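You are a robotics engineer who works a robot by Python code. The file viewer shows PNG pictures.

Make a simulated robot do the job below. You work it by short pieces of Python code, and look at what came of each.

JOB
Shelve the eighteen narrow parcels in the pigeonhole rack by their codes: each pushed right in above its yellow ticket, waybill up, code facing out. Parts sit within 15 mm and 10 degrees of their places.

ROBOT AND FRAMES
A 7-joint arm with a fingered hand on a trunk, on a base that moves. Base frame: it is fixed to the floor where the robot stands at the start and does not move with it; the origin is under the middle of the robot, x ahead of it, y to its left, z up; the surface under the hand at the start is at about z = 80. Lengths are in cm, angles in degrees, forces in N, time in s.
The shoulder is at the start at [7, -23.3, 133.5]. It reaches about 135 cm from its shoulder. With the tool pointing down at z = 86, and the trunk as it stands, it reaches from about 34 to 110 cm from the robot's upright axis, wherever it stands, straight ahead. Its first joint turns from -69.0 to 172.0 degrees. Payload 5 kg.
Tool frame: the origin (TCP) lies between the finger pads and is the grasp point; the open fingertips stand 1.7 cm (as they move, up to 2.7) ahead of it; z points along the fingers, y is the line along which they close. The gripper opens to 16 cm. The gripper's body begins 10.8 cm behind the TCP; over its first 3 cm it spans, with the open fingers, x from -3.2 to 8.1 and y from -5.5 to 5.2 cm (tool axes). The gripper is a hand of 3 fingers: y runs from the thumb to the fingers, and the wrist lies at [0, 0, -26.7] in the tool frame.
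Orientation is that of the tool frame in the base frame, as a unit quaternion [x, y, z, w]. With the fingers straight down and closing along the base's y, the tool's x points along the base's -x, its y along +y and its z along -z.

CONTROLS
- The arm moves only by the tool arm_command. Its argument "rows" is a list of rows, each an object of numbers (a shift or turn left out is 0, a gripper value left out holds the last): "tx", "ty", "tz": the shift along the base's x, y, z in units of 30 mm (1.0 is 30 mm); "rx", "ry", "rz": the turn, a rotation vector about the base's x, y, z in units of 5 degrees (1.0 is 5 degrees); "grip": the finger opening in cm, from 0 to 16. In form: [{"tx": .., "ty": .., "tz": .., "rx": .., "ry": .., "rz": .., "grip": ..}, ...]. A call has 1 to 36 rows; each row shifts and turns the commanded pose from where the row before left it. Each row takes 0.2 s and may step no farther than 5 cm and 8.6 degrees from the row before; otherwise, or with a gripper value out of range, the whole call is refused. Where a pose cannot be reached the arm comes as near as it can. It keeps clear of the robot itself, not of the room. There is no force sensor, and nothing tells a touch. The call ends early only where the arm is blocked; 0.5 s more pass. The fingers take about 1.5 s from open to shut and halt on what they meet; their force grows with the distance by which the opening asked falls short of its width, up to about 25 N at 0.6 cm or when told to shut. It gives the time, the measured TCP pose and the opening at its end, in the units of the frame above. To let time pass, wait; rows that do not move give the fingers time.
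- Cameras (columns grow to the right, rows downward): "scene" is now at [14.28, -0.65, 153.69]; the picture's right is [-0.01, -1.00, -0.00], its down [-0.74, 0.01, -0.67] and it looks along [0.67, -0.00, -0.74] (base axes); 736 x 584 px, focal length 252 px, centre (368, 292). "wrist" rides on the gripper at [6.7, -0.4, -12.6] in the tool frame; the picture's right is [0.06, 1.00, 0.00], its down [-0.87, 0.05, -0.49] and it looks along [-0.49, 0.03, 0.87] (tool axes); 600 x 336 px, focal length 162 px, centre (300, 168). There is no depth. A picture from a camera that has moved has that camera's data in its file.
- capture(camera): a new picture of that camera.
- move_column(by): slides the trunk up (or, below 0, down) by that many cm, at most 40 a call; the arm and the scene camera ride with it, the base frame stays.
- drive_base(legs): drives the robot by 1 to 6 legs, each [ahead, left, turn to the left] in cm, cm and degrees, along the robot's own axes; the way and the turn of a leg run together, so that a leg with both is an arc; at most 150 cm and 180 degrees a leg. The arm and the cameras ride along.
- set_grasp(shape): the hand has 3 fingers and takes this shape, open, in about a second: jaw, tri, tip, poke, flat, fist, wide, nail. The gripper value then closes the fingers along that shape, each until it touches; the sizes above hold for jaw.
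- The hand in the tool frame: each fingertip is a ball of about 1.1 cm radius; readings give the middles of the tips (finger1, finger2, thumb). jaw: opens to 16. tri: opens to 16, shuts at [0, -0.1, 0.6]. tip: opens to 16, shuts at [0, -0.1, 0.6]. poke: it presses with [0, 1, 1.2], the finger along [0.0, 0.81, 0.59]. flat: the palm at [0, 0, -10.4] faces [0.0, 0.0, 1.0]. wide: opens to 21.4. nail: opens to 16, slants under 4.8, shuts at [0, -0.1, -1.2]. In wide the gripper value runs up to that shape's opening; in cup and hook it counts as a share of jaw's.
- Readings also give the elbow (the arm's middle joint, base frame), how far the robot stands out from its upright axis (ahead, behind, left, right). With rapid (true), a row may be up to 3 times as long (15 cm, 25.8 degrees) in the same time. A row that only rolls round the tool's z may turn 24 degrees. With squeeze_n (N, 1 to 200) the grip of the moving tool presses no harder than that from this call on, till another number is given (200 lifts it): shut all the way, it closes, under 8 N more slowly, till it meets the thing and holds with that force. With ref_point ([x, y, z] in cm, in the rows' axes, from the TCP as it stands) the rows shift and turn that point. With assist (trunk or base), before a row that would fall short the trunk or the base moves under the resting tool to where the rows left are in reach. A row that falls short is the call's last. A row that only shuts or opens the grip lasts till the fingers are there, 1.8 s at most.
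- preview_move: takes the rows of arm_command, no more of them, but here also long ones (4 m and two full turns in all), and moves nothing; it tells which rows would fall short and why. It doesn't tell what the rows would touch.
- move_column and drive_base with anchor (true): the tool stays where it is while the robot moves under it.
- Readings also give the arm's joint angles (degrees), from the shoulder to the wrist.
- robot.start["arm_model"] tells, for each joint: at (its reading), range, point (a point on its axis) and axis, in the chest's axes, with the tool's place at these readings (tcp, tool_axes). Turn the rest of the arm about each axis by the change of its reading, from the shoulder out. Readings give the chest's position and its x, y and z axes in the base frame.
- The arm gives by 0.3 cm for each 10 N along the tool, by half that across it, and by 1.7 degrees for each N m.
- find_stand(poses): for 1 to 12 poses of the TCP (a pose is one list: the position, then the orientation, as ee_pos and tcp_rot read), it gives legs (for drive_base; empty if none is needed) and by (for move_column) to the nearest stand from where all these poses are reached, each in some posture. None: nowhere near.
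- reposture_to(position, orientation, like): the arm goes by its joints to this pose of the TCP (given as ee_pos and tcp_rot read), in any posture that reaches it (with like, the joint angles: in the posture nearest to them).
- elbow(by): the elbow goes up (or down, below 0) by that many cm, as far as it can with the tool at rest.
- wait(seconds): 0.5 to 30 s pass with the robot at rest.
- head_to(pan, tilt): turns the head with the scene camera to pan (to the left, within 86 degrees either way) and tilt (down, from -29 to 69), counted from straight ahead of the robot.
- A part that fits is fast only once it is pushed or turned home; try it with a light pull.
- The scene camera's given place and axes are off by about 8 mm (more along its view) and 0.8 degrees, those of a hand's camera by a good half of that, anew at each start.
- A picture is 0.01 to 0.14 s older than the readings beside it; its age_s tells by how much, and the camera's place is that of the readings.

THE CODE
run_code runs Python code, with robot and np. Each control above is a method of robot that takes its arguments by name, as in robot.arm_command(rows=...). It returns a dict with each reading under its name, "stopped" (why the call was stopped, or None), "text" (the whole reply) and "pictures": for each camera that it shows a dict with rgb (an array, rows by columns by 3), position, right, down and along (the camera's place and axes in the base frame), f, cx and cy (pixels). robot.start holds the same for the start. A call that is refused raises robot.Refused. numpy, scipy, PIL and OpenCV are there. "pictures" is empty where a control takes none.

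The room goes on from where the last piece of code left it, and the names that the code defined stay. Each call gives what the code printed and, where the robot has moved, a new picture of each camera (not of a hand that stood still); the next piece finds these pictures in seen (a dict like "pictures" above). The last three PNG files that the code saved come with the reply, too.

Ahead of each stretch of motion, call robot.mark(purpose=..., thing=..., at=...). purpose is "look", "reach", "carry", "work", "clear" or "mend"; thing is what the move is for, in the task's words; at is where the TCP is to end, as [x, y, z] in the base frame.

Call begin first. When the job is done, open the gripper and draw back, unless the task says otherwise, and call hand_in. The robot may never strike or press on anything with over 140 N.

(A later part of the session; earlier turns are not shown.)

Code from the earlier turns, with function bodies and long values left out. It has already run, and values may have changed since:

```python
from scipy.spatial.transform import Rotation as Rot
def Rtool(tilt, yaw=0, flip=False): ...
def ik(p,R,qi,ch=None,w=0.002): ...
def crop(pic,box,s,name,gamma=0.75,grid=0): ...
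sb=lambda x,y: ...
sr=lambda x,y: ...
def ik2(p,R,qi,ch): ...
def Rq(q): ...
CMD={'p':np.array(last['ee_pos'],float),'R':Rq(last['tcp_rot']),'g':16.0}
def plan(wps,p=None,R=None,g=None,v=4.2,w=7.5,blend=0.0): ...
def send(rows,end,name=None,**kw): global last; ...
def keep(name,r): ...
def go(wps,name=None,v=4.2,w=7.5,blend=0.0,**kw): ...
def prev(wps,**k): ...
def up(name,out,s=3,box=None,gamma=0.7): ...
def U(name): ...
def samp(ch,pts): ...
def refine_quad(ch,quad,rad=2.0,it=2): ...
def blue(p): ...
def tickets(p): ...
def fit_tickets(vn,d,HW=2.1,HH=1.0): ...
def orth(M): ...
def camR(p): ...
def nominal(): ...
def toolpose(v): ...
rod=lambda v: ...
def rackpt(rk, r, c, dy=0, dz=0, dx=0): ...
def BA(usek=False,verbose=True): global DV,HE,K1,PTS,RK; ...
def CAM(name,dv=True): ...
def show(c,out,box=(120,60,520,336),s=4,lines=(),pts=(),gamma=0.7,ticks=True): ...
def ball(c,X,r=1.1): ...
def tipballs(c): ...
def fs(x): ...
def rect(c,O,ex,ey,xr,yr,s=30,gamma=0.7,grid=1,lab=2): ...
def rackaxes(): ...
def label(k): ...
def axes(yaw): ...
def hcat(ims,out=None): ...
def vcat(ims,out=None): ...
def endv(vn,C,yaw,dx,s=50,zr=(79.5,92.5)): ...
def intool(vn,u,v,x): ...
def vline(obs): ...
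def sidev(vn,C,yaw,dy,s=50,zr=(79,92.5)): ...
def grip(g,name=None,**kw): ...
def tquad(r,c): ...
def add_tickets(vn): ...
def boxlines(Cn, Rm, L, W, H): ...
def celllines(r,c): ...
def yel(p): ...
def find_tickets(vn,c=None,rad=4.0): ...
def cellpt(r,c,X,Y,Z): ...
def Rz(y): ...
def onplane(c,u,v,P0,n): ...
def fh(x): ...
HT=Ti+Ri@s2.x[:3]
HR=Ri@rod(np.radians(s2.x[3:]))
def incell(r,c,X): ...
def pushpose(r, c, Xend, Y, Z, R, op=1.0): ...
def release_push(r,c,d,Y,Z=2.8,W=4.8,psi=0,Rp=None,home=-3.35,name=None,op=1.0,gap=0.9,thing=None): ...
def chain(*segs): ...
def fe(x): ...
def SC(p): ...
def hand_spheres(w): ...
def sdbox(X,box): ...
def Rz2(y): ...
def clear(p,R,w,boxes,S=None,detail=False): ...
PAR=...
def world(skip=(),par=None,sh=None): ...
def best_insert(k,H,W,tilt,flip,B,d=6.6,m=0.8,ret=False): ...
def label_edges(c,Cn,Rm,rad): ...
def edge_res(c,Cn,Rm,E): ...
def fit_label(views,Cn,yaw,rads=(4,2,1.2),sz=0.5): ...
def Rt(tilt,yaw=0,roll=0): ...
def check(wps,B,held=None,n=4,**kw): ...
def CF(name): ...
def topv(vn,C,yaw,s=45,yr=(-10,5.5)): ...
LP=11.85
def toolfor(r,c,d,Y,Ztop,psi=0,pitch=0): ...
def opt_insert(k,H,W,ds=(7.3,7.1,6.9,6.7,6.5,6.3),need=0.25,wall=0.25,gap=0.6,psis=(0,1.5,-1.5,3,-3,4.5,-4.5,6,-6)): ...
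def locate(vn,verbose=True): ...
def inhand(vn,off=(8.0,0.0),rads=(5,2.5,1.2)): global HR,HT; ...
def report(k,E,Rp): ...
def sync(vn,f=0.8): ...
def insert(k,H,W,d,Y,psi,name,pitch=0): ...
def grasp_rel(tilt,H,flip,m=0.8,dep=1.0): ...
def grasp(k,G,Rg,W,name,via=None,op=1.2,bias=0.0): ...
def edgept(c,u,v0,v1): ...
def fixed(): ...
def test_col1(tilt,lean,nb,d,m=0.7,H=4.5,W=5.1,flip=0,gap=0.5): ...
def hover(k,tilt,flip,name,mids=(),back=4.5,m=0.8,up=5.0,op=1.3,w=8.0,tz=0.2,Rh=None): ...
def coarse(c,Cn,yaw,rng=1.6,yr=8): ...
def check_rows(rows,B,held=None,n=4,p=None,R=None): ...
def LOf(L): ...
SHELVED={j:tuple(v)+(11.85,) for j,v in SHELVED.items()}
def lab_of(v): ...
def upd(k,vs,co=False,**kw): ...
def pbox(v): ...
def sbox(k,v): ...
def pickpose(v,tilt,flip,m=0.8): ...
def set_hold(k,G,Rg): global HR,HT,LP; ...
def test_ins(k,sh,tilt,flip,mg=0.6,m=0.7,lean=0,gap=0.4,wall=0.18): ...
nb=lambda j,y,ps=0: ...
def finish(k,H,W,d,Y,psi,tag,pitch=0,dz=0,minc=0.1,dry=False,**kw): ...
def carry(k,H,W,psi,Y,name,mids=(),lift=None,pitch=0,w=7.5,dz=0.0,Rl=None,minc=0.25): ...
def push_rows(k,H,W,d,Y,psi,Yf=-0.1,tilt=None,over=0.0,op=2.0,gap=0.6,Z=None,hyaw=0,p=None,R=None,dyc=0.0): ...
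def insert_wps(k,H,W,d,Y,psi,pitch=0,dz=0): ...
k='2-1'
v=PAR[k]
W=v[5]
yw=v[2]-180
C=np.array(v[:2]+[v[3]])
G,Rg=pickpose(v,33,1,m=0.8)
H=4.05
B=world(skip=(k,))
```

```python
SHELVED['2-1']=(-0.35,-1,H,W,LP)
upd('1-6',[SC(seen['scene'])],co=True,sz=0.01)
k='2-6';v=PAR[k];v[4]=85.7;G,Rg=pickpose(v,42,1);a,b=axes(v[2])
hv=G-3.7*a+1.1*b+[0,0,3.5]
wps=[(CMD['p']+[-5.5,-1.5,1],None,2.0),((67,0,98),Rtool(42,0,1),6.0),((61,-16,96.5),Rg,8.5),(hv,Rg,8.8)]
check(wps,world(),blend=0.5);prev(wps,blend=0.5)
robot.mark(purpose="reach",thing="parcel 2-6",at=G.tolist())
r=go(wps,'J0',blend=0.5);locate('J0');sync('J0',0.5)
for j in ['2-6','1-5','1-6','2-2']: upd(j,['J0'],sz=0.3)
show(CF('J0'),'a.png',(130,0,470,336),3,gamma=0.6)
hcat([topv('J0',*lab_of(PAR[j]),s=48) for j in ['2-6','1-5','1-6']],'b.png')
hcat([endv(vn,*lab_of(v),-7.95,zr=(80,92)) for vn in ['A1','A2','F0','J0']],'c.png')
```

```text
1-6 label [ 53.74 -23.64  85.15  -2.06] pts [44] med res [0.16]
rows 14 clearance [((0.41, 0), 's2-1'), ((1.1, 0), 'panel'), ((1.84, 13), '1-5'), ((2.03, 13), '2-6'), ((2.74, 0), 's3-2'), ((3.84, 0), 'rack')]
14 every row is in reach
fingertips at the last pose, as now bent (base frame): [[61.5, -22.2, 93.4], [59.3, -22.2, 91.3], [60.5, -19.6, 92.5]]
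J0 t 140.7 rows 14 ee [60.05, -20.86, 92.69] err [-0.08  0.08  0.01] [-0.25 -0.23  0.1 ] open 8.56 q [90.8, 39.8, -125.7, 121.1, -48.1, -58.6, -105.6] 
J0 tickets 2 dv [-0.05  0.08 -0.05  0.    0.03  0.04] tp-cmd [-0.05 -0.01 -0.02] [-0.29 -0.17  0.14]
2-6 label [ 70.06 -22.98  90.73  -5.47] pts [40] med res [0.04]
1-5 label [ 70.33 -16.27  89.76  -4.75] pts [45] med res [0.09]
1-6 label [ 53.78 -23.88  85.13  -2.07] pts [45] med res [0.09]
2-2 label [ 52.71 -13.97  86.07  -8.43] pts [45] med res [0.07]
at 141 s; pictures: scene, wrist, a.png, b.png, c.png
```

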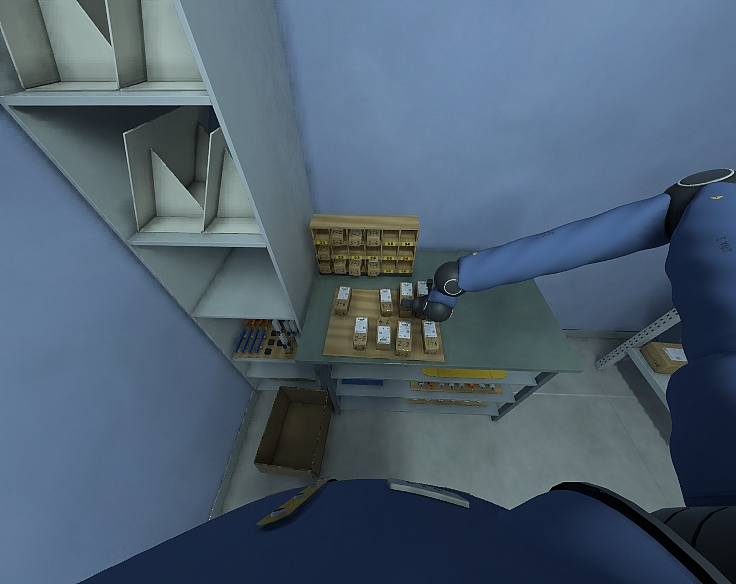

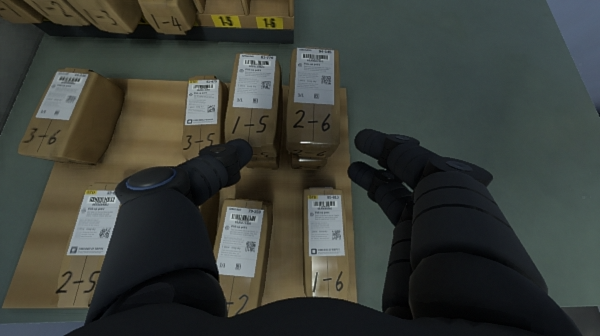

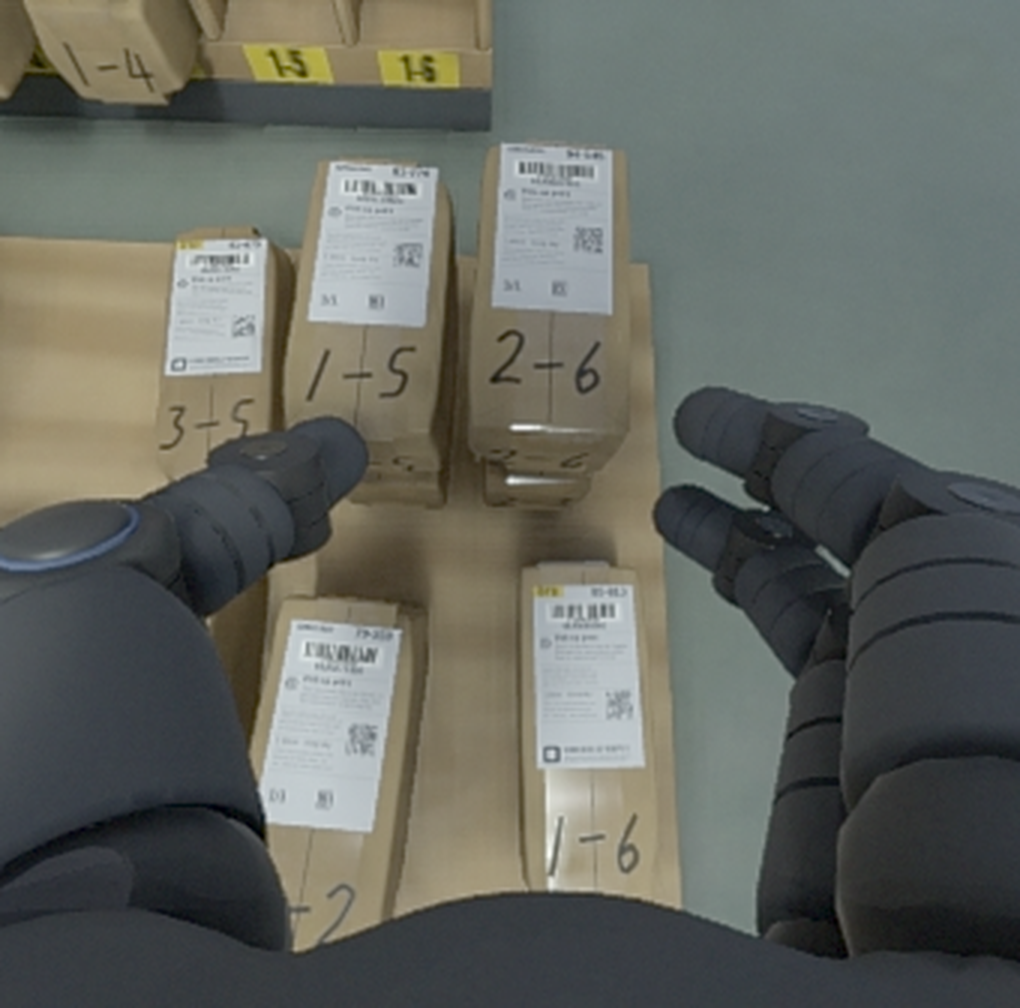

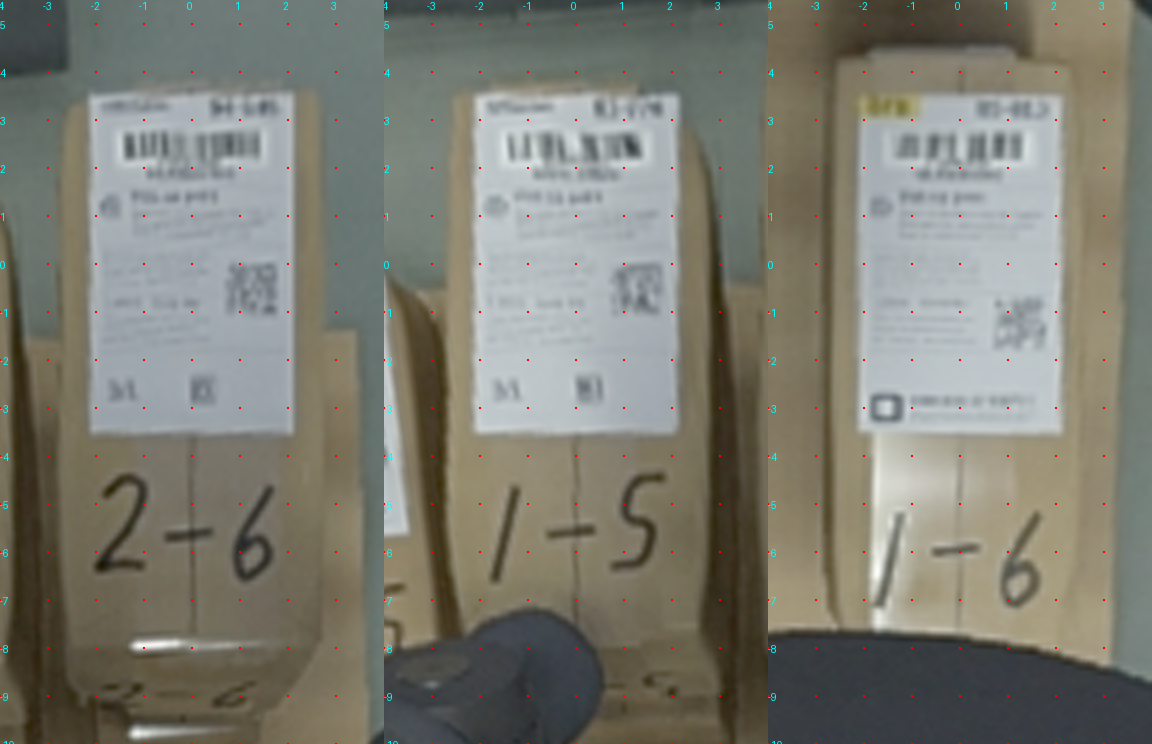

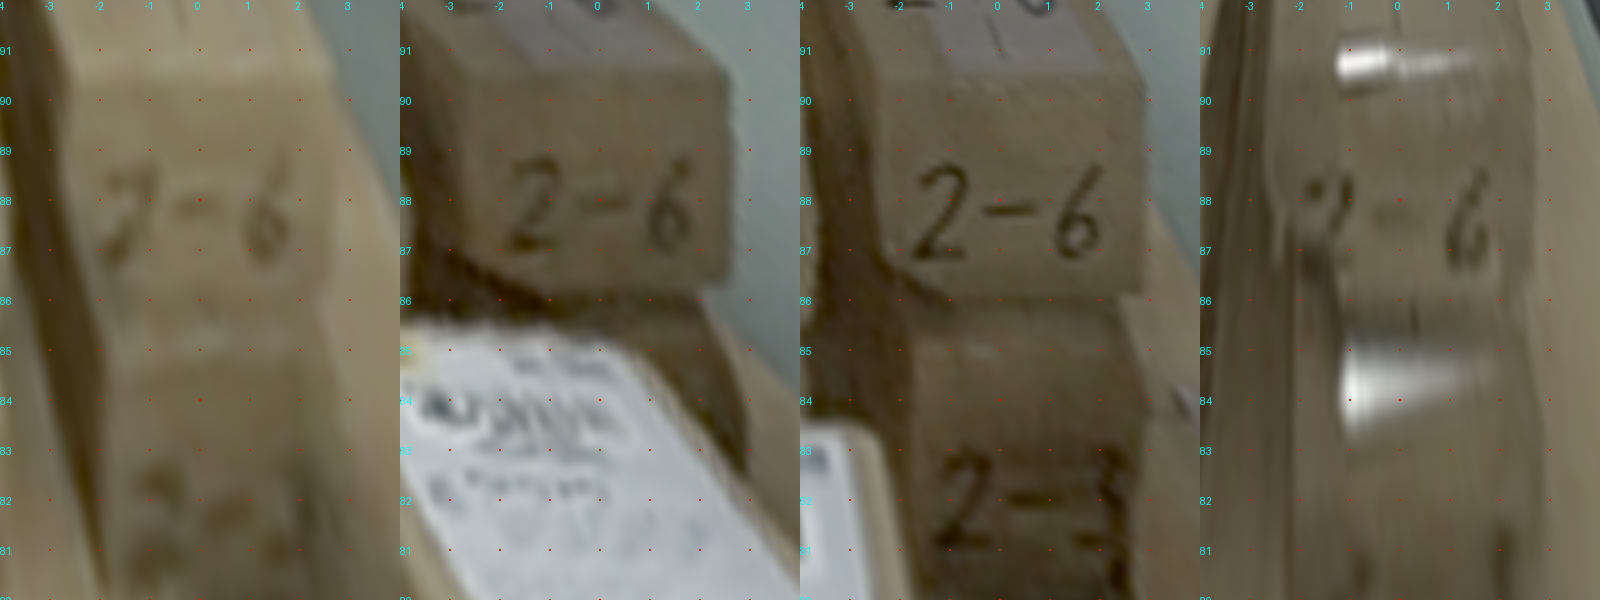

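```python
v[4]=86.0;PAR['2-3'][:6]=[67.9,-23.15,-4.5,86.0,81.0,4.9];PAR['1-6'][5]=5.1
W=v[5];H=v[3]-v[4];G,Rg=pickpose(v,42,1);a,b=axes(v[2]);set_hold(k,G,Rg)
u=PAR['1-5'];e15=np.array(u[:2]+[0])-u[6]/2*axes(u[2])[0];lat=(e15-G)@b;print('1-5 middle at',lat)
op=lat-1.1+(W/2+0.6);cen=(lat-1.1-(W/2+0.6))/2;print(op,cen)
s1=G-3.5*a+cen*b;s2=G+0.45*a+cen*b
rows,end=chain(([(s1+[0,0,0.8],Rg,op,2.5),(s1+0.3*a,Rg,op,1.5),(s2,Rg,op,1.1)],{}),([(G+0.15*b,Rg,W+1.1,1.0)],{}))
check_rows(rows,world(skip=('1-5',)))
r=send(rows,end,'J1');locate('J1');u[0]+=3.1;u[1]-=0.25
upd('1-5',['J1'],co=True,sz=0.05);upd('2-6',['J1'],sz=0.05);print(clear(G,Rg,W+0.5,world(),detail=True))
show(CF('J1'),'a.png',(130,0,470,336),3,gamma=0.6)
```

```text
1-5 middle at 6.604278563880371
8.85427856388037 1.0771392819401855
rows 9 clearance [((0.13, 7), '2-6'), ((0.98, 7), '2-3'), ((2.25, 1), '1-6'), ((2.36, 2), '3-1'), ((4.31, 1), '2-2'), ((5.17, 2), '3-5')]
J1 t 143.0 rows 9 ee [63.8, -22.14, 89.18] err [0.06 0.08 0.03] [-0.15 -0.23  0.39] open 6.69 q [86.5, 41.8, -123.9, 114.9, -38.2, -56.8, -118.4] 
J1 tickets 1 dv [0. 0. 0. 0. 0. 0.] tp-cmd [ 0.06 -0.03 -0.01] [-0.2  -0.16  0.39]
1-5 label [ 74.47 -16.93  89.7   -6.66] pts [47] med res [0.08]
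2-6 label [ 70.02 -22.99  90.67  -5.8 ] pts [42] med res [0.07]
[(0.18, '2-6', 34), (0.74, '1-5', 34), (1.05, '2-3', 17), (2.4, '3-1', 34)]
at 143 s; pictures: scene, wrist, a.png
```

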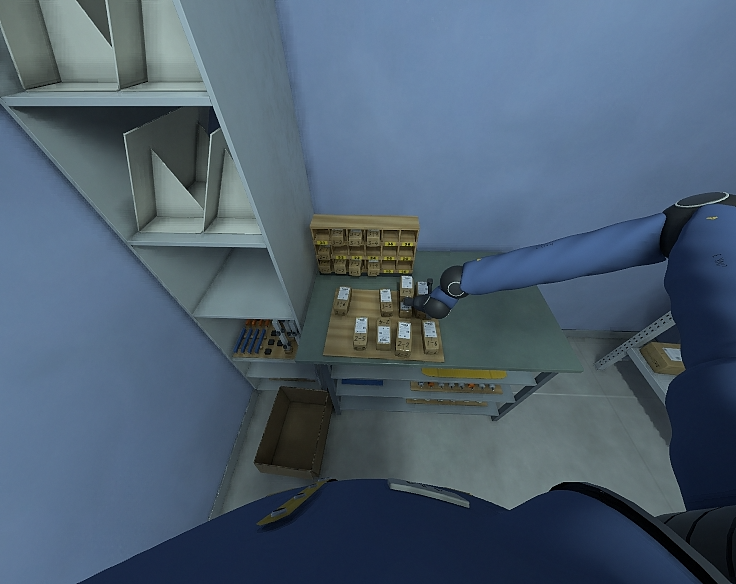

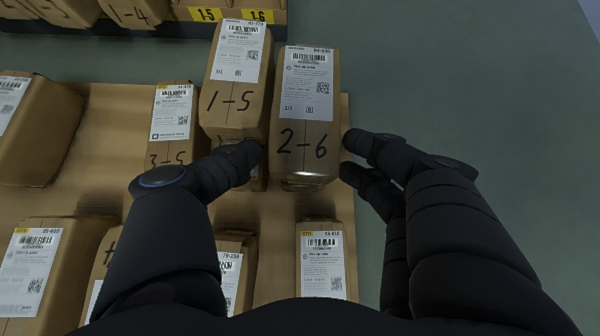

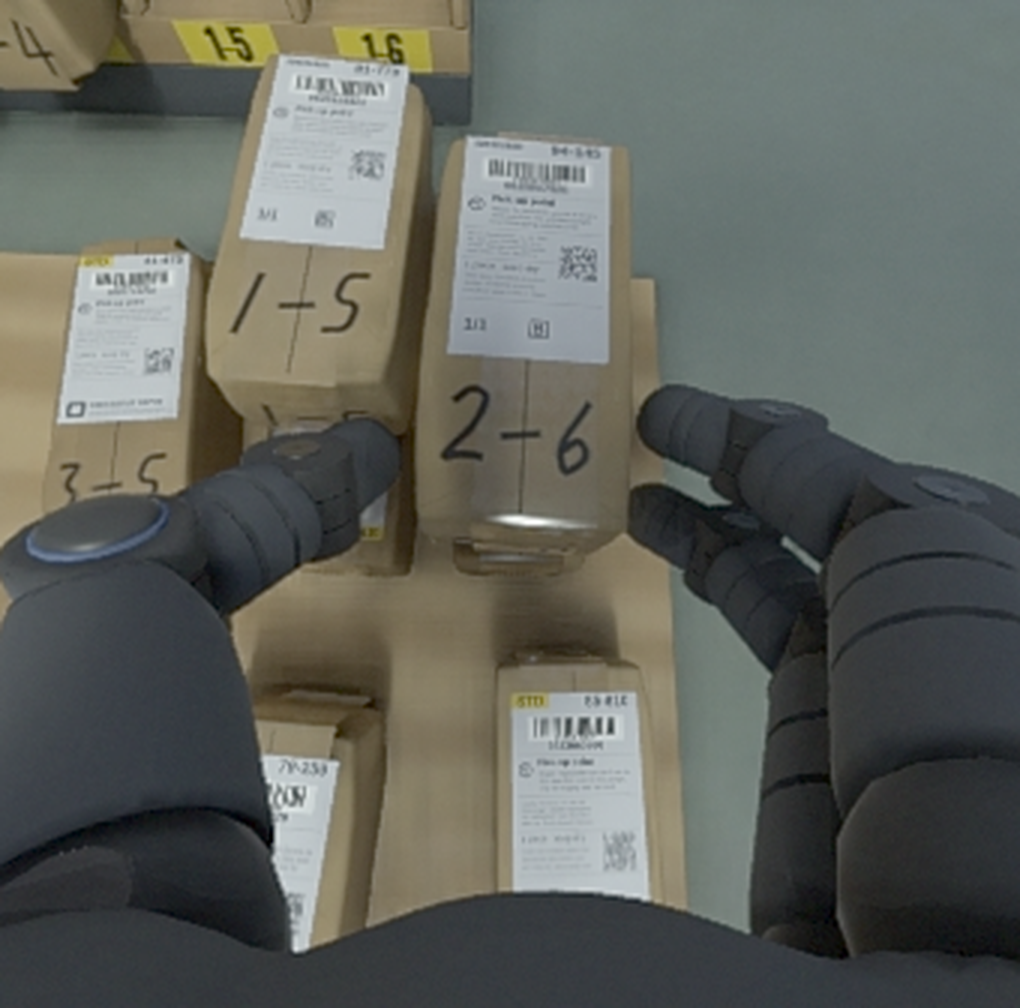

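```python
rows,end=plan([(G,Rg,W+0.9,1.0)]);rows.append(dict(grip=float(W-1.2)));r=send(rows,(end[0],end[1],W-1.2),'J15',squeeze_n=22);print(r['fingertips'])
t=np.array(r['fingertips']);assert W-0.7<r['opening']<W+0.4 and abs(t[0,1]-t[1,1])<0.4
v2=[68.5,-37.5,-3.0,80.62+H,80.62,W,v[6]];G2,R2=pickpose(v2,42,1)
wps=[(G+[0,-0.6,1.5],None,None,1.5),(G+[0,-10,1.5],None,None),(G2+[0,0,2.5],R2,None,3.5),(G2,R2,None,1.2)]
rows,end=plan(wps);B=world(skip=(k,));B.pop('table');check_rows(rows,B,held=(HT,HR,W,H));prev(wps)
robot.mark(purpose="carry",thing="parcel 2-6, set aside to free 2-3 and 1-5",at=G2.tolist())
r=send(rows,end,'J2');print(r['fingertips']);locate('J2');E,Rp=inhand('J2',off=(LP/2+LOf(LP),0));print(E,E+LP*Rp[:,0])
PAR['2-6']=v2
upd('2-3',['J2'],co=True,sz=0.5)
show(CF('J2'),'a.png',(0,0,470,336),3,gamma=0.6)
```

```text
J15 t 144.7 rows 3 ee [63.68, -22.43, 89.26] err [-0.05 -0.06  0.11] [-0.25 -0.23  0.35] open 5.23 q [86.5, 41.9, -123.9, 115.1, -38.1, -56.8, -118.5] 
[[1.5, 3.74, 0.58], [-1.53, 3.56, 0.57], [0.0, -3.69, 0.38]]
rows 9 clearance [((0.16, 0), 'P2-3'), ((0.73, 0), '1-5'), ((1.01, 0), 'P1-5'), ((1.1, 0), '2-3'), ((2.03, 0), 'P3-1'), ((2.61, 0), '3-1')]
9 every row is in reach
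fingertips at the last pose, as now bent (base frame): [[65.5, -41.0, 84.4], [63.3, -40.8, 82.4], [64.6, -33.6, 83.5]]
J2 t 147.0 rows 9 ee [64.07, -37.4, 83.68] err [-0.07 -0.13 -0.09] [-0.12  0.02  0.13] open 5.22 q [83.7, 56.0, -129.5, 109.7, -10.8, -46.3, -149.5] 
[[1.5, 3.74, 0.58], [-1.53, 3.56, 0.57], [0.0, -3.69, 0.38]]
J2 tickets 0 dv [0. 0. 0. 0. 0. 0.] tp-cmd [ 0.01 -0.18 -0.06] [-0.15  0.    0.09]
in hand: change [-0.07 -0.04  0.05  0.09  1.29 -0.45] pts 46 res 0.07
[ 62.55 -37.41  85.34] [ 74.33 -38.1   85.08]
2-3 label [ 70.06 -23.04  86.01  -3.53] pts [48] med res [0.09]
at 147 s; pictures: scene, wrist, a.png
```

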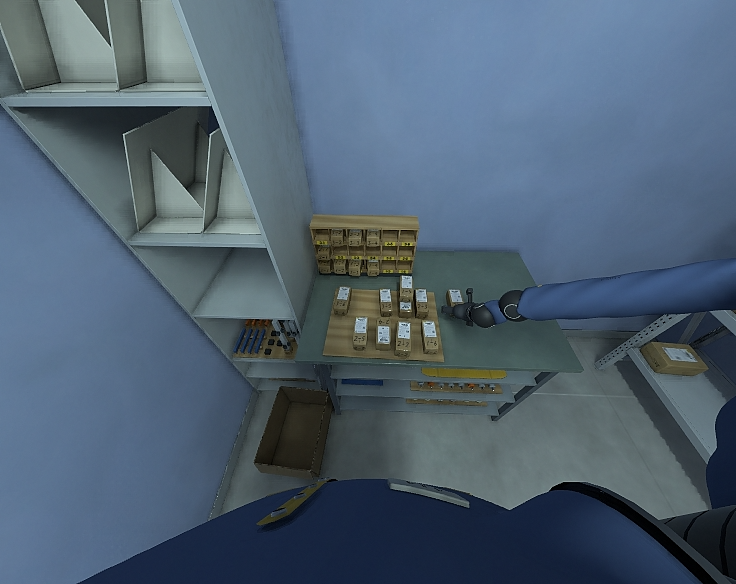

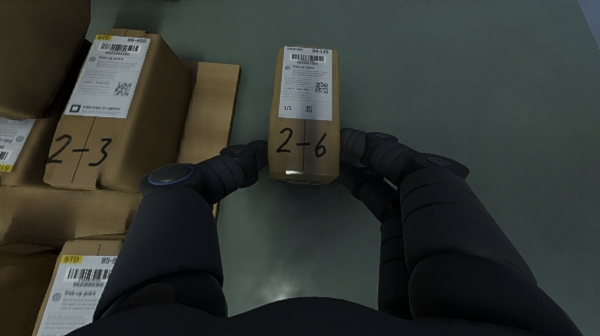

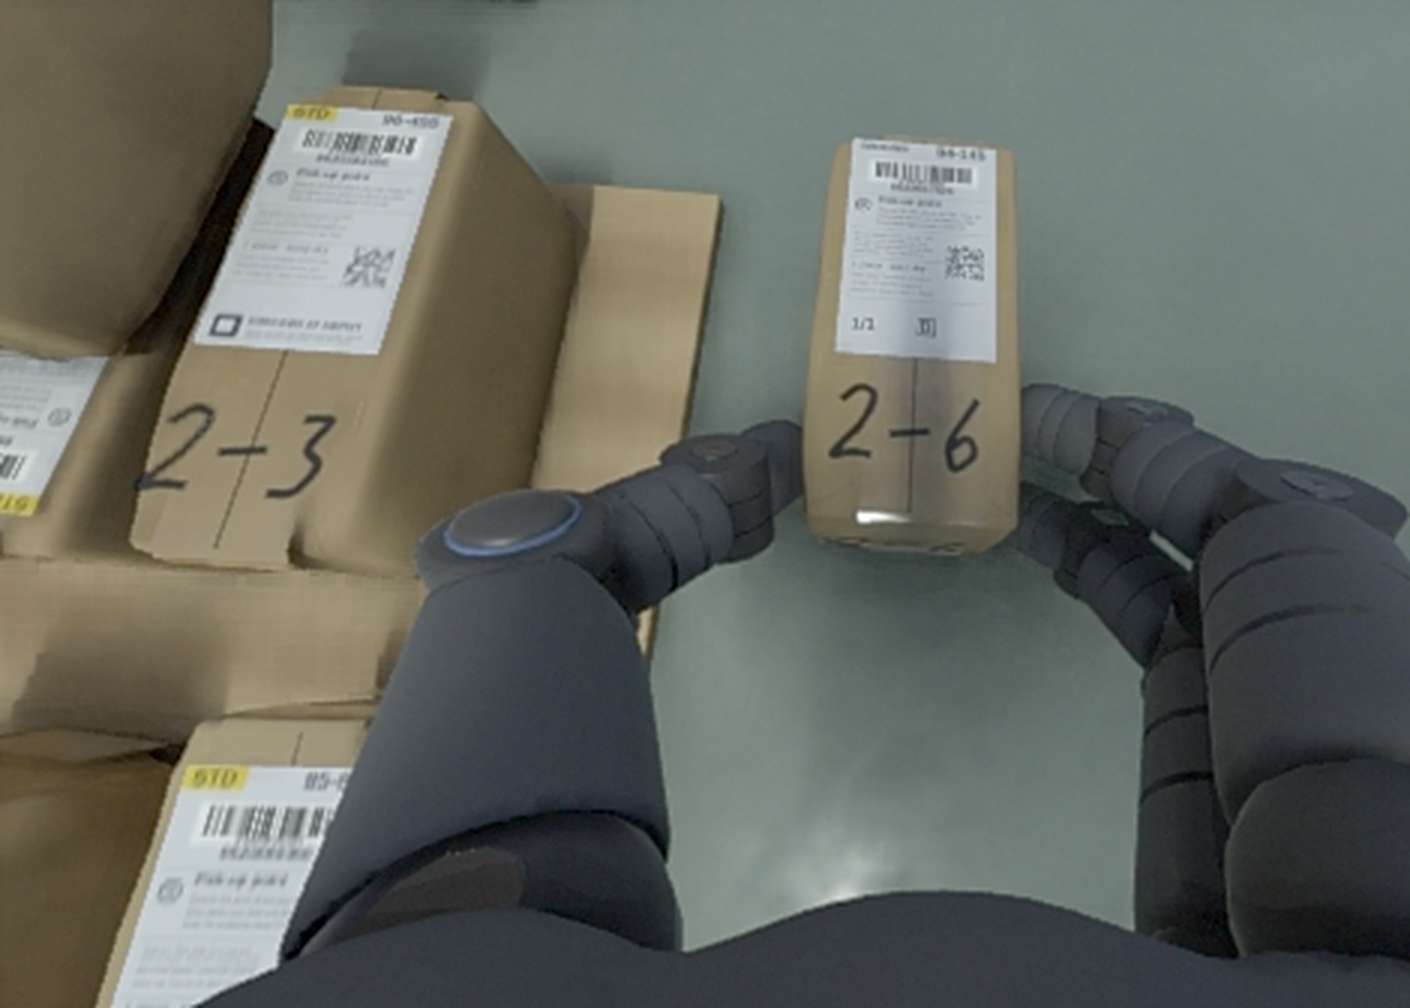

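```python
robot.mark(purpose="clear",thing="parcel 2-6",at=(CMD['p']+[-1,0,6]).tolist())
r=send([dict(grip=float(W+1.1))],(CMD['p'],CMD['R'],W+1.1))
k='1-5';v=PAR[k];v[3]=89.75
hover(k,38,1,'K0',back=0,mids=[(CMD['p']+[-0.7,0,5.5],None,None),((64,-29,93.5),None,None)])
upd('2-6',['K0'],sz=0.5);upd('2-3',['K0'],sz=0.1);upd('3-5',['K0'],sz=0.1)
hcat([endv(vn,*lab_of(v),-7.95,zr=(80,92)) for vn in ['K0','J1']]+[topv('K0',*lab_of(PAR['2-3']),s=40),topv('K0',*lab_of(PAR['3-1']),s=40,yr=(-10,6))],'b.png')
```

```text
None t 148.1 rows 1 ee [64.09, -37.3, 83.78] err [-0.05 -0.03  0.01] [-0.2  -0.19 -0.02] open 6.57 q [83.7, 56.0, -129.5, 109.7, -10.7, -46.3, -149.6] 
rows 9 clearance [((0.41, 1), '2-6'), ((0.62, 0), 'table'), ((1.82, 8), '1-5'), ((4.23, 0), '1-6'), ((4.51, 0), '2-3'), ((6.03, 8), '3-1')]
K0 t 150.3 rows 9 ee [66.6, -16.04, 93.29] err [-0.12 -0.02  0.01] [ 0.15 -0.37  0.17] open 6.77 q [87.6, 34.9, -116.0, 111.7, -56.5, -49.6, -103.2] 
K0 tickets 2 dv [ 0.01  0.11  0.01  0.01 -0.01  0.03] tp-cmd [-0.12  0.05 -0.06] [ 0.13 -0.36  0.1 ]
1-5 label [ 74.4  -16.87  89.74  -6.49] pts [45] med res [0.08]
2-6 not found
2-3 label [ 70.03 -22.9   86.04  -3.2 ] pts [29] med res [0.09]
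3-5 label [71.11 -7.86 85.01  1.12] pts [21] med res [0.06]
at 150 s; pictures: scene, wrist, a.png, b.png
```

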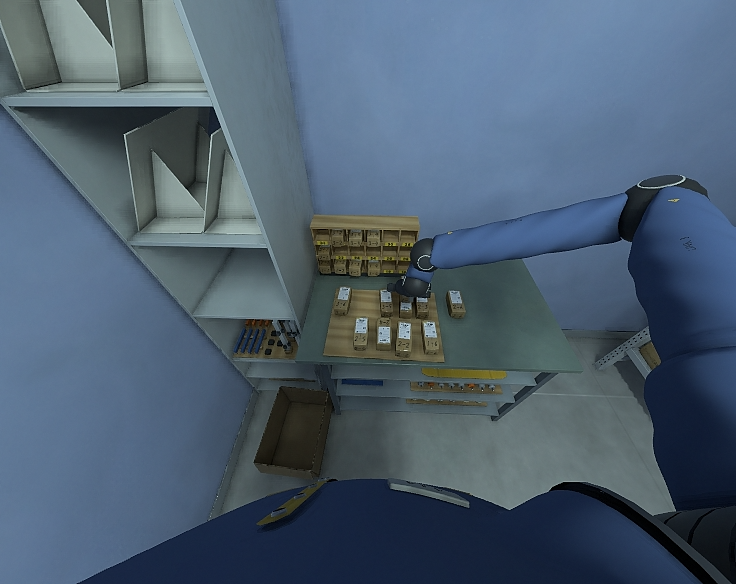

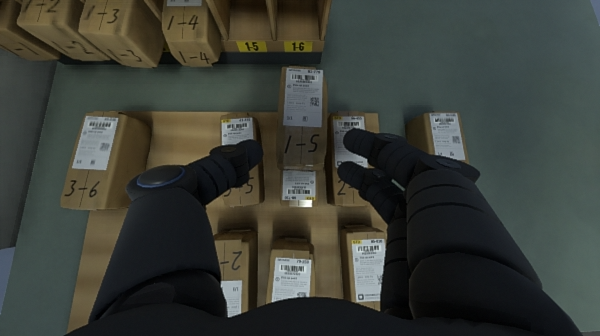

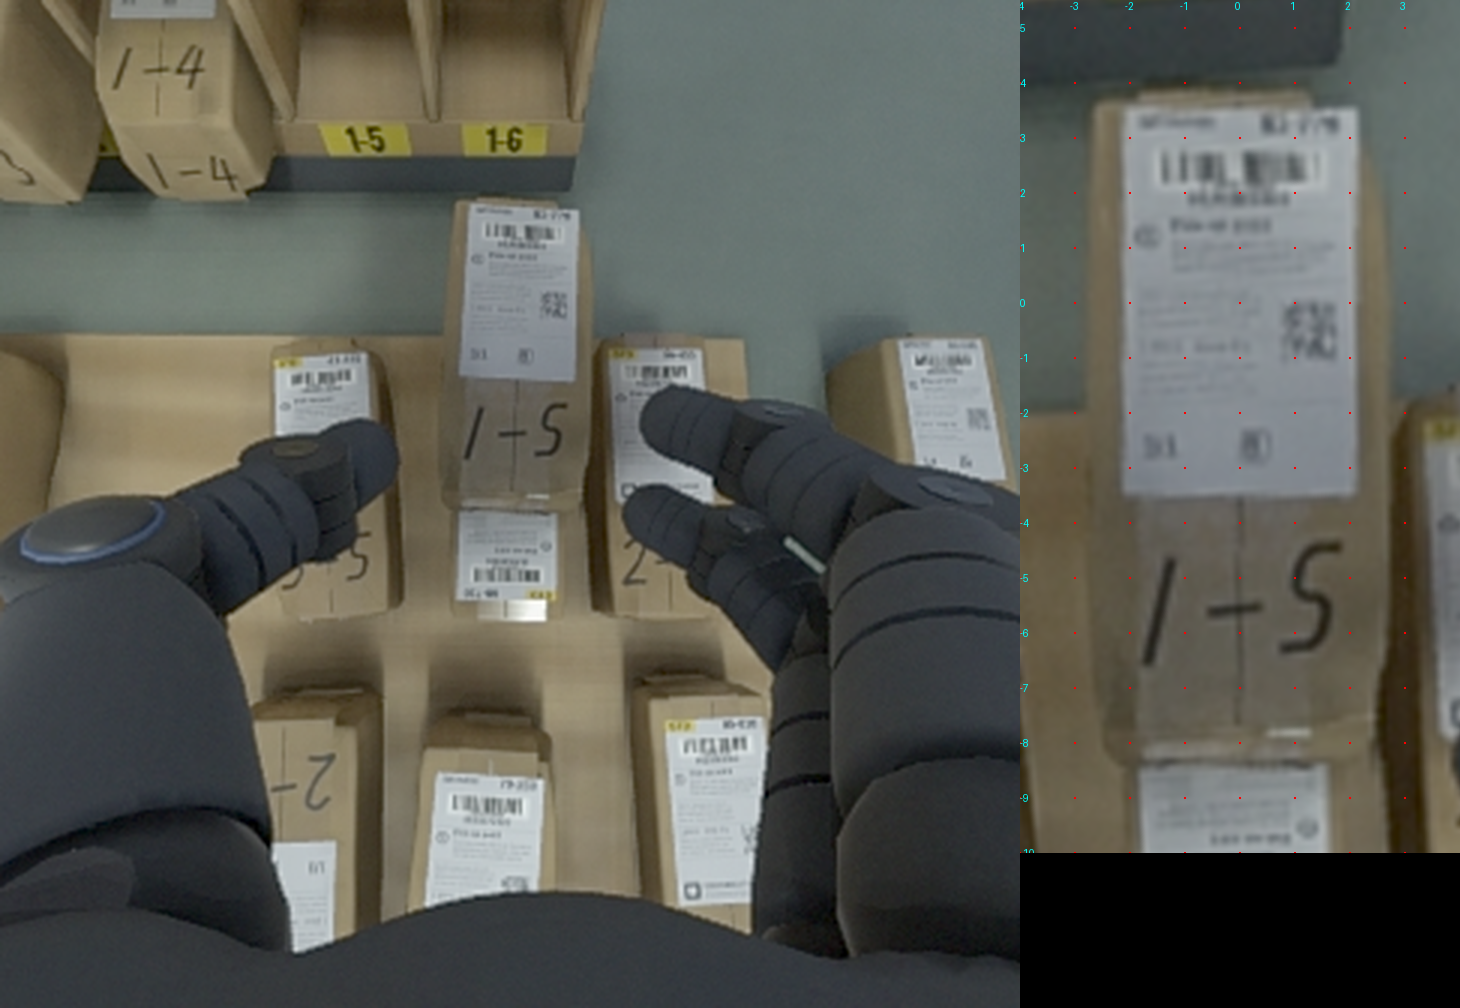

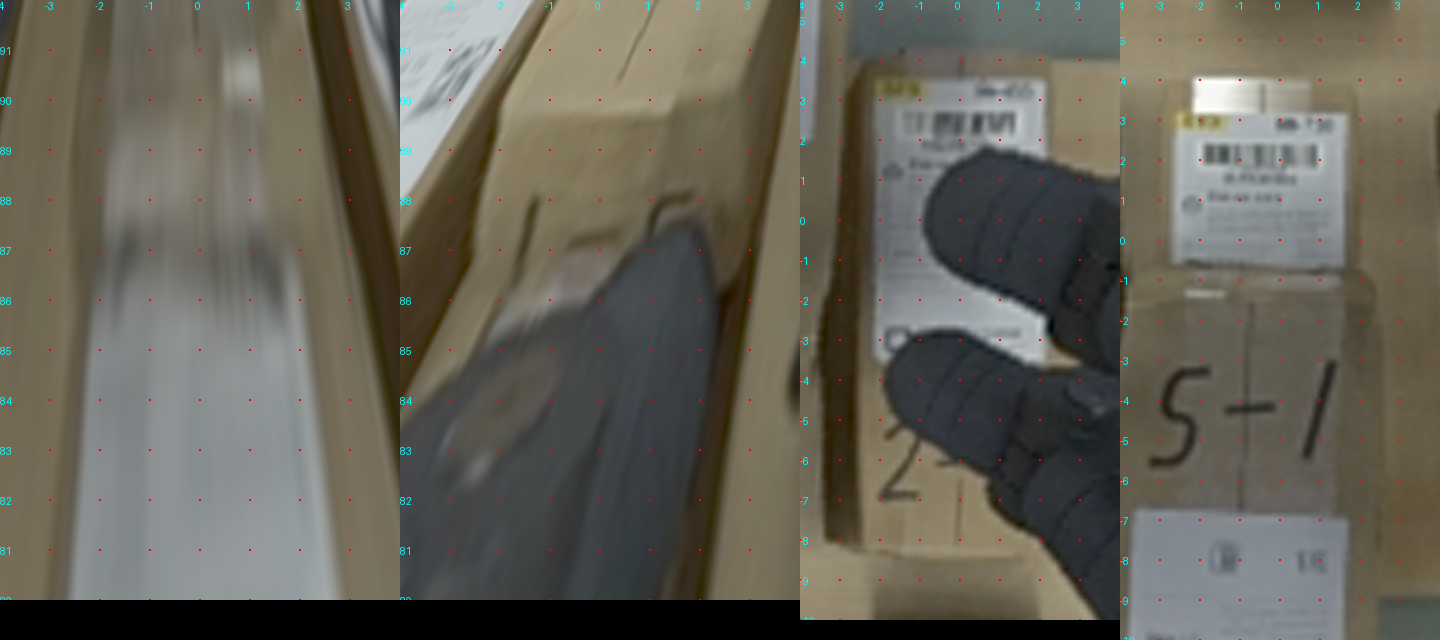

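```python
import inspect
from PIL import Image
Image.fromarray(seen['scene']['rgb']).resize((1472,1168),Image.BICUBIC).save('s.png')
Image.fromarray(seen['wrist']['rgb'][::-1,::-1]).resize((1500,840),Image.BICUBIC).save('w.png')
```

```text
at 150 s; pictures: s.png, w.png
```

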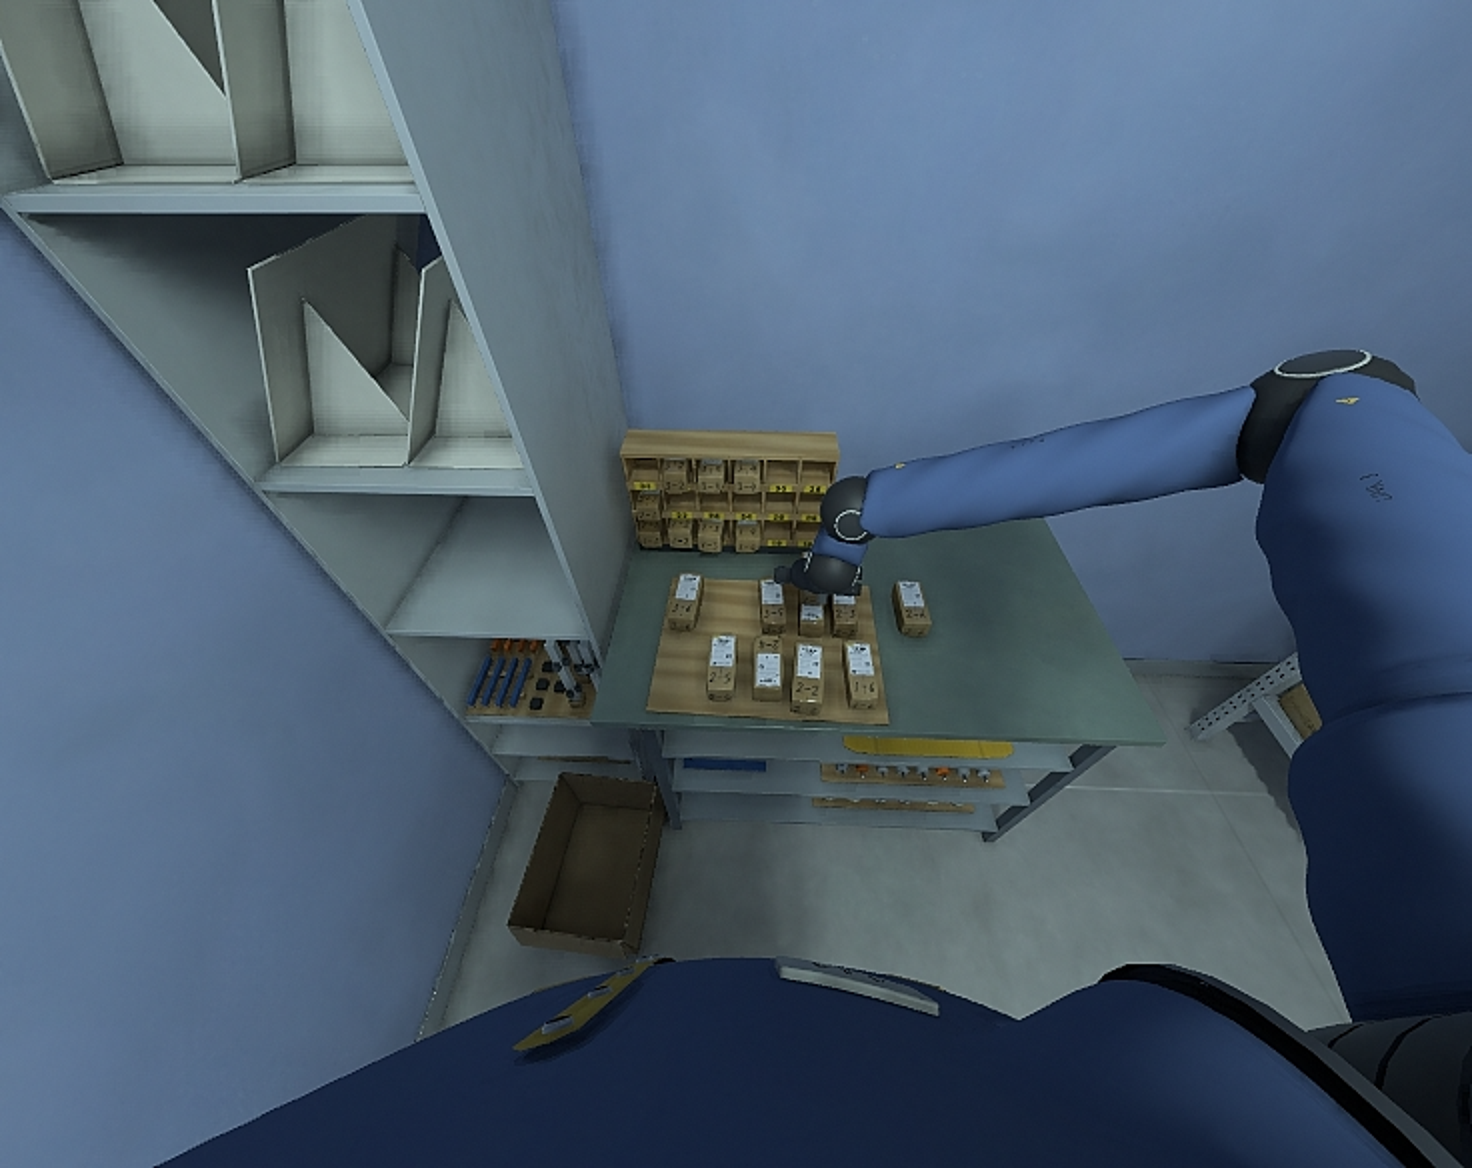

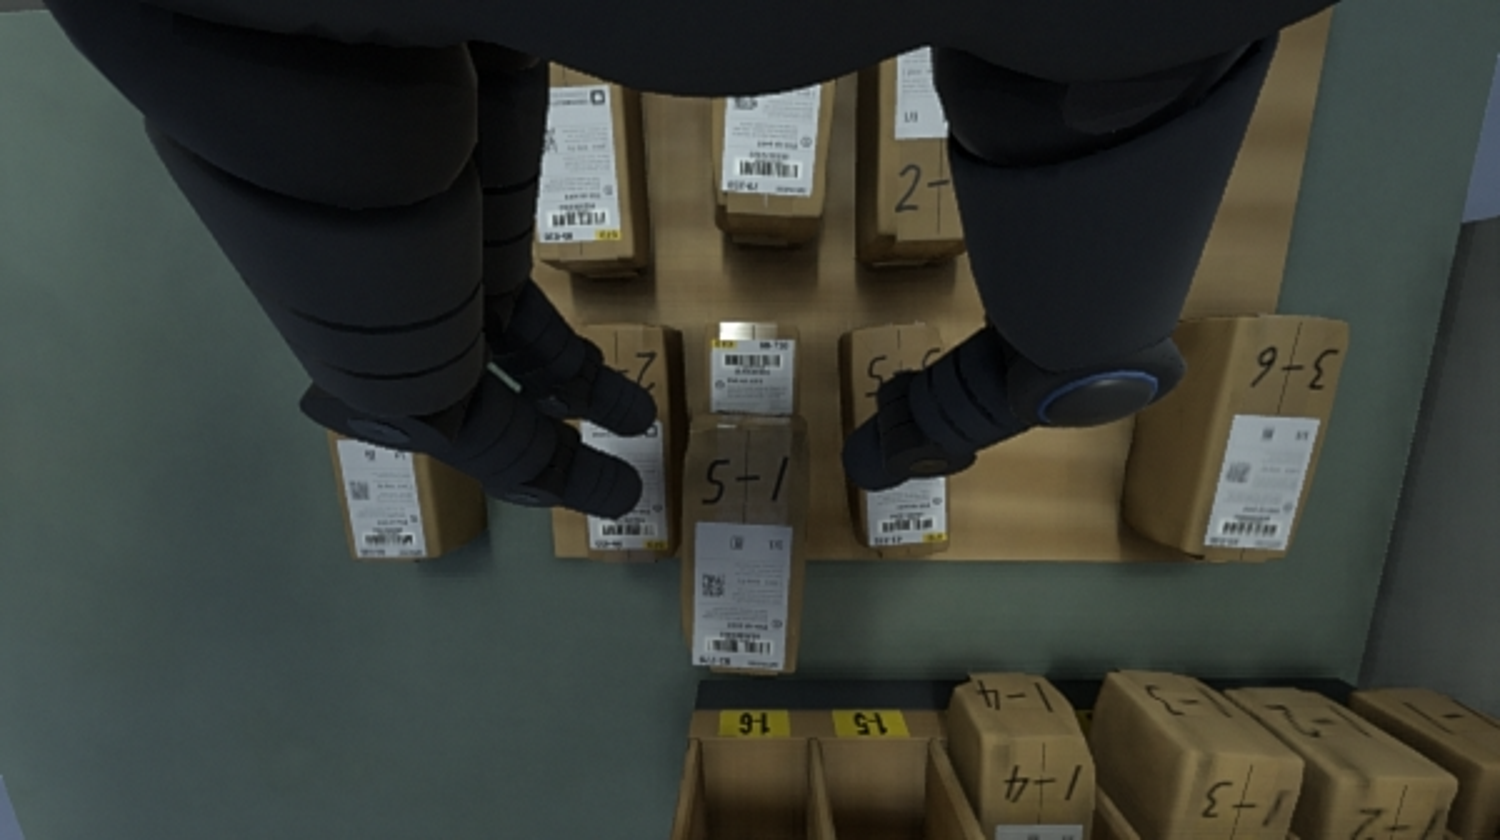

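```python
k='1-5';v=PAR[k];W=v[5];v[4]=85.2;H=v[3]-v[4]
for tilt in (36,38,40):
  for m in (0.7,0.8):
    for up in (0,0.15,0.3):
        G,Rg=pickpose(v,tilt,1,m);G=G+[0,0,up]
        print(tilt,m,up,G,'tips z',[(G+Rg@[s*1.5,W/2+1.03,0.57])[2].round(2) for s in (1,-1)],(G+Rg@[0,-W/2-1.1,0.45])[2].round(2),clear(G,Rg,W+0.9,world(skip=(k,)),detail=True)[:3])
G,Rg=pickpose(v,38,1,0.7);G=G+[0,0,0.2];set_hold(k,G,Rg);opt_insert(k,H,W,wall=0.2,gap=0.5)
```

```text
36 0.7 0 [ 68.09 -16.15  88.32] tips z [np.float64(88.74), np.float64(86.97)] 87.95 [(-0.07, '2-3', 17), (1.7, '3-1', 34), (2.19, '3-5', 34)]
36 0.7 0.15 [ 68.09 -16.15  88.47] tips z [np.float64(88.89), np.float64(87.12)] 88.1 [(0.08, '2-3', 17), (1.84, '3-1', 34), (2.33, '3-5', 34)]
36 0.7 0.3 [ 68.09 -16.15  88.62] tips z [np.float64(89.04), np.float64(87.27)] 88.25 [(0.23, '2-3', 17), (1.98, '3-1', 34), (2.46, '3-5', 34)]
36 0.8 0 [ 68.19 -16.16  88.32] tips z [np.float64(88.74), np.float64(86.97)] 87.95 [(-0.07, '2-3', 17), (1.69, '3-1', 34), (2.2, '3-5', 34)]
36 0.8 0.15 [ 68.19 -16.16  88.47] tips z [np.float64(88.89), np.float64(87.12)] 88.1 [(0.08, '2-3', 17), (1.83, '3-1', 34), (2.33, '3-5', 34)]
36 0.8 0.3 [ 68.19 -16.16  88.62] tips z [np.float64(89.04), np.float64(87.27)] 88.25 [(0.23, '2-3', 17), (1.98, '3-1', 34), (2.47, '3-5', 34)]
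38 0.7 0 [ 68.05 -16.14  88.26] tips z [np.float64(88.74), np.float64(86.89)] 87.91 [(-0.15, '2-3', 17), (1.65, '3-1', 34), (2.15, '3-5', 34)]
38 0.7 0.15 [ 68.05 -16.14  88.41] tips z [np.float64(88.89), np.float64(87.04)] 88.06 [(-0.0, '2-3', 17), (1.79, '3-1', 34), (2.28, '3-5', 34)]
38 0.7 0.3 [ 68.05 -16.14  88.56] tips z [np.float64(89.04), np.float64(87.19)] 88.21 [(0.15, '2-3', 17), (1.93, '3-1', 17), (2.42, '3-5', 34)]
38 0.8 0 [ 68.15 -16.16  88.26] tips z [np.float64(88.74), np.float64(86.89)] 87.91 [(-0.15, '2-3', 17), (1.65, '3-1', 34), (2.16, '3-5', 34)]
38 0.8 0.15 [ 68.15 -16.16  88.41] tips z [np.float64(88.89), np.float64(87.04)] 88.06 [(-0.0, '2-3', 17), (1.79, '3-1', 34), (2.29, '3-5', 34)]
38 0.8 0.3 [ 68.15 -16.16  88.56] tips z [np.float64(89.04), np.float64(87.19)] 88.21 [(0.15, '2-3', 17), (1.93, '3-1', 34), (2.42, '3-5', 34)]
40 0.7 0 [ 68.   -16.14  88.21] tips z [np.float64(88.74), np.float64(86.81)] 87.87 [(-0.23, '2-3', 17), (1.62, '3-1', 34), (2.11, '3-5', 34)]
40 0.7 0.15 [ 68.   -16.14  88.36] tips z [np.float64(88.89), np.float64(86.96)] 88.02 [(-0.08, '2-3', 17), (1.75, '3-1', 34), (2.24, '3-5', 34)]
40 0.7 0.3 [ 68.   -16.14  88.51] tips z [np.float64(89.04), np.float64(87.11)] 88.17 [(0.07, '2-3', 17), (1.88, '3-1', 17), (2.38, '3-5', 34)]
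40 0.8 0 [ 68.1  -16.15  88.21] tips z [np.float64(88.74), np.float64(86.81)] 87.87 [(-0.23, '2-3', 17), (1.61, '3-1', 34), (2.12, '3-5', 34)]
40 0.8 0.15 [ 68.1  -16.15  88.36] tips z [np.float64(88.89), np.float64(86.96)] 88.02 [(-0.08, '2-3', 17), (1.75, '3-1', 34), (2.25, '3-5', 34)]
40 0.8 0.3 [ 68.1  -16.15  88.51] tips z [np.float64(89.04), np.float64(87.11)] 88.17 [(0.07, '2-3', 17), (1.88, '3-1', 17), (2.38, '3-5', 34)]
d,psi,Y,clear [(7.3, 4.5, -0.32, -0.6), (7.1, 4.5, -0.32, -0.58), (6.9, 4.5, -0.32, -0.57), (6.7, 4.5, -0.32, -0.51), (6.5, 4.5, -0.32, -0.4), (6.3, 4.5, -0.32, -0.32)]
at 150 s; pictures: none, as the robot has not moved
```

```python
B=world(skip=(k,))
for tilt in (38,42):
  for lean in (0,3):
    G,Rg=pickpose(v,tilt,1,0.7);Rp=Rz2(v[2]);Rg=Rp@Rot.from_euler('x',lean,degrees=True).as_matrix()@Rp.T@Rg
    G=G+[0,0,89.05-(G+Rg@[1.5,W/2+1.03,0.57])[2]];set_hold(k,G,Rg)
    print(tilt,lean,'thumb z',(G+Rg@[0,-W/2-1.1,0.45])[2].round(2),clear(G,Rg,W+0.9,B,detail=True)[:1])
    for pf in (-3,0,3):
        for d in (6.4,):
            Z=H+0.05+max(0,d*np.sin(np.radians(pf)))
            p,R=toolfor(1,5,d,-0.33,Z,5,pf);print('   pf',pf,clear(p,R,W,B,detail=True)[:3])
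c=CF('K0');rect(c,cellpt(1,4,0,0,4.0),-rackaxes()[1],rackaxes()[0],(-6,12),(-6,3),60,gamma=0.55,lab=1).save('b.png')
```

```text
38 0 thumb z 88.22 [(0.16, '2-3', 17)]
   pf -3 [(-0.11, 's1-4', 36), (1.11, 'rack', 0), (4.63, 's3-4', 69)]
   pf 0 [(-0.09, 's1-4', 36), (1.15, 'rack', 0), (4.28, 's3-4', 69)]
   pf 3 [(-0.04, 's1-4', 35), (1.18, 'rack', 0), (3.99, 's3-4', 69)]
38 3 thumb z 88.62 [(0.14, '2-3', 17)]
   pf -3 [(-0.05, 's1-4', 35), (1.11, 'rack', 0), (4.79, 'table', 17)]
   pf 0 [(-0.05, 's1-4', 35), (1.15, 'rack', 0), (4.92, 's3-4', 69)]
   pf 3 [(0.07, 's1-4', 35), (1.18, 'rack', 0), (4.65, 's3-4', 69)]
42 0 thumb z 88.14 [(-0.0, '2-3', 17)]
   pf -3 [(-0.05, 's1-4', 35), (1.24, 'rack', 0), (4.62, 'table', 17)]
   pf 0 [(-0.03, 's1-4', 35), (1.28, 'rack', 0), (4.87, 's3-4', 69)]
   pf 3 [(-0.01, 's1-4', 35), (1.31, 'rack', 0), (4.49, 's3-4', 69)]
42 3 thumb z 88.54 [(-0.02, '2-3', 17)]
   pf -3 [(-0.03, 's1-4', 35), (1.24, 'rack', 0), (4.63, 'table', 17)]
   pf 0 [(-0.02, 's1-4', 35), (1.28, 'rack', 0), (4.87, 'table', 17)]
   pf 3 [(0.06, 's1-4', 35), (1.31, 'rack', 0), (5.09, 's3-4', 69)]
at 150 s; pictures: b.png
```

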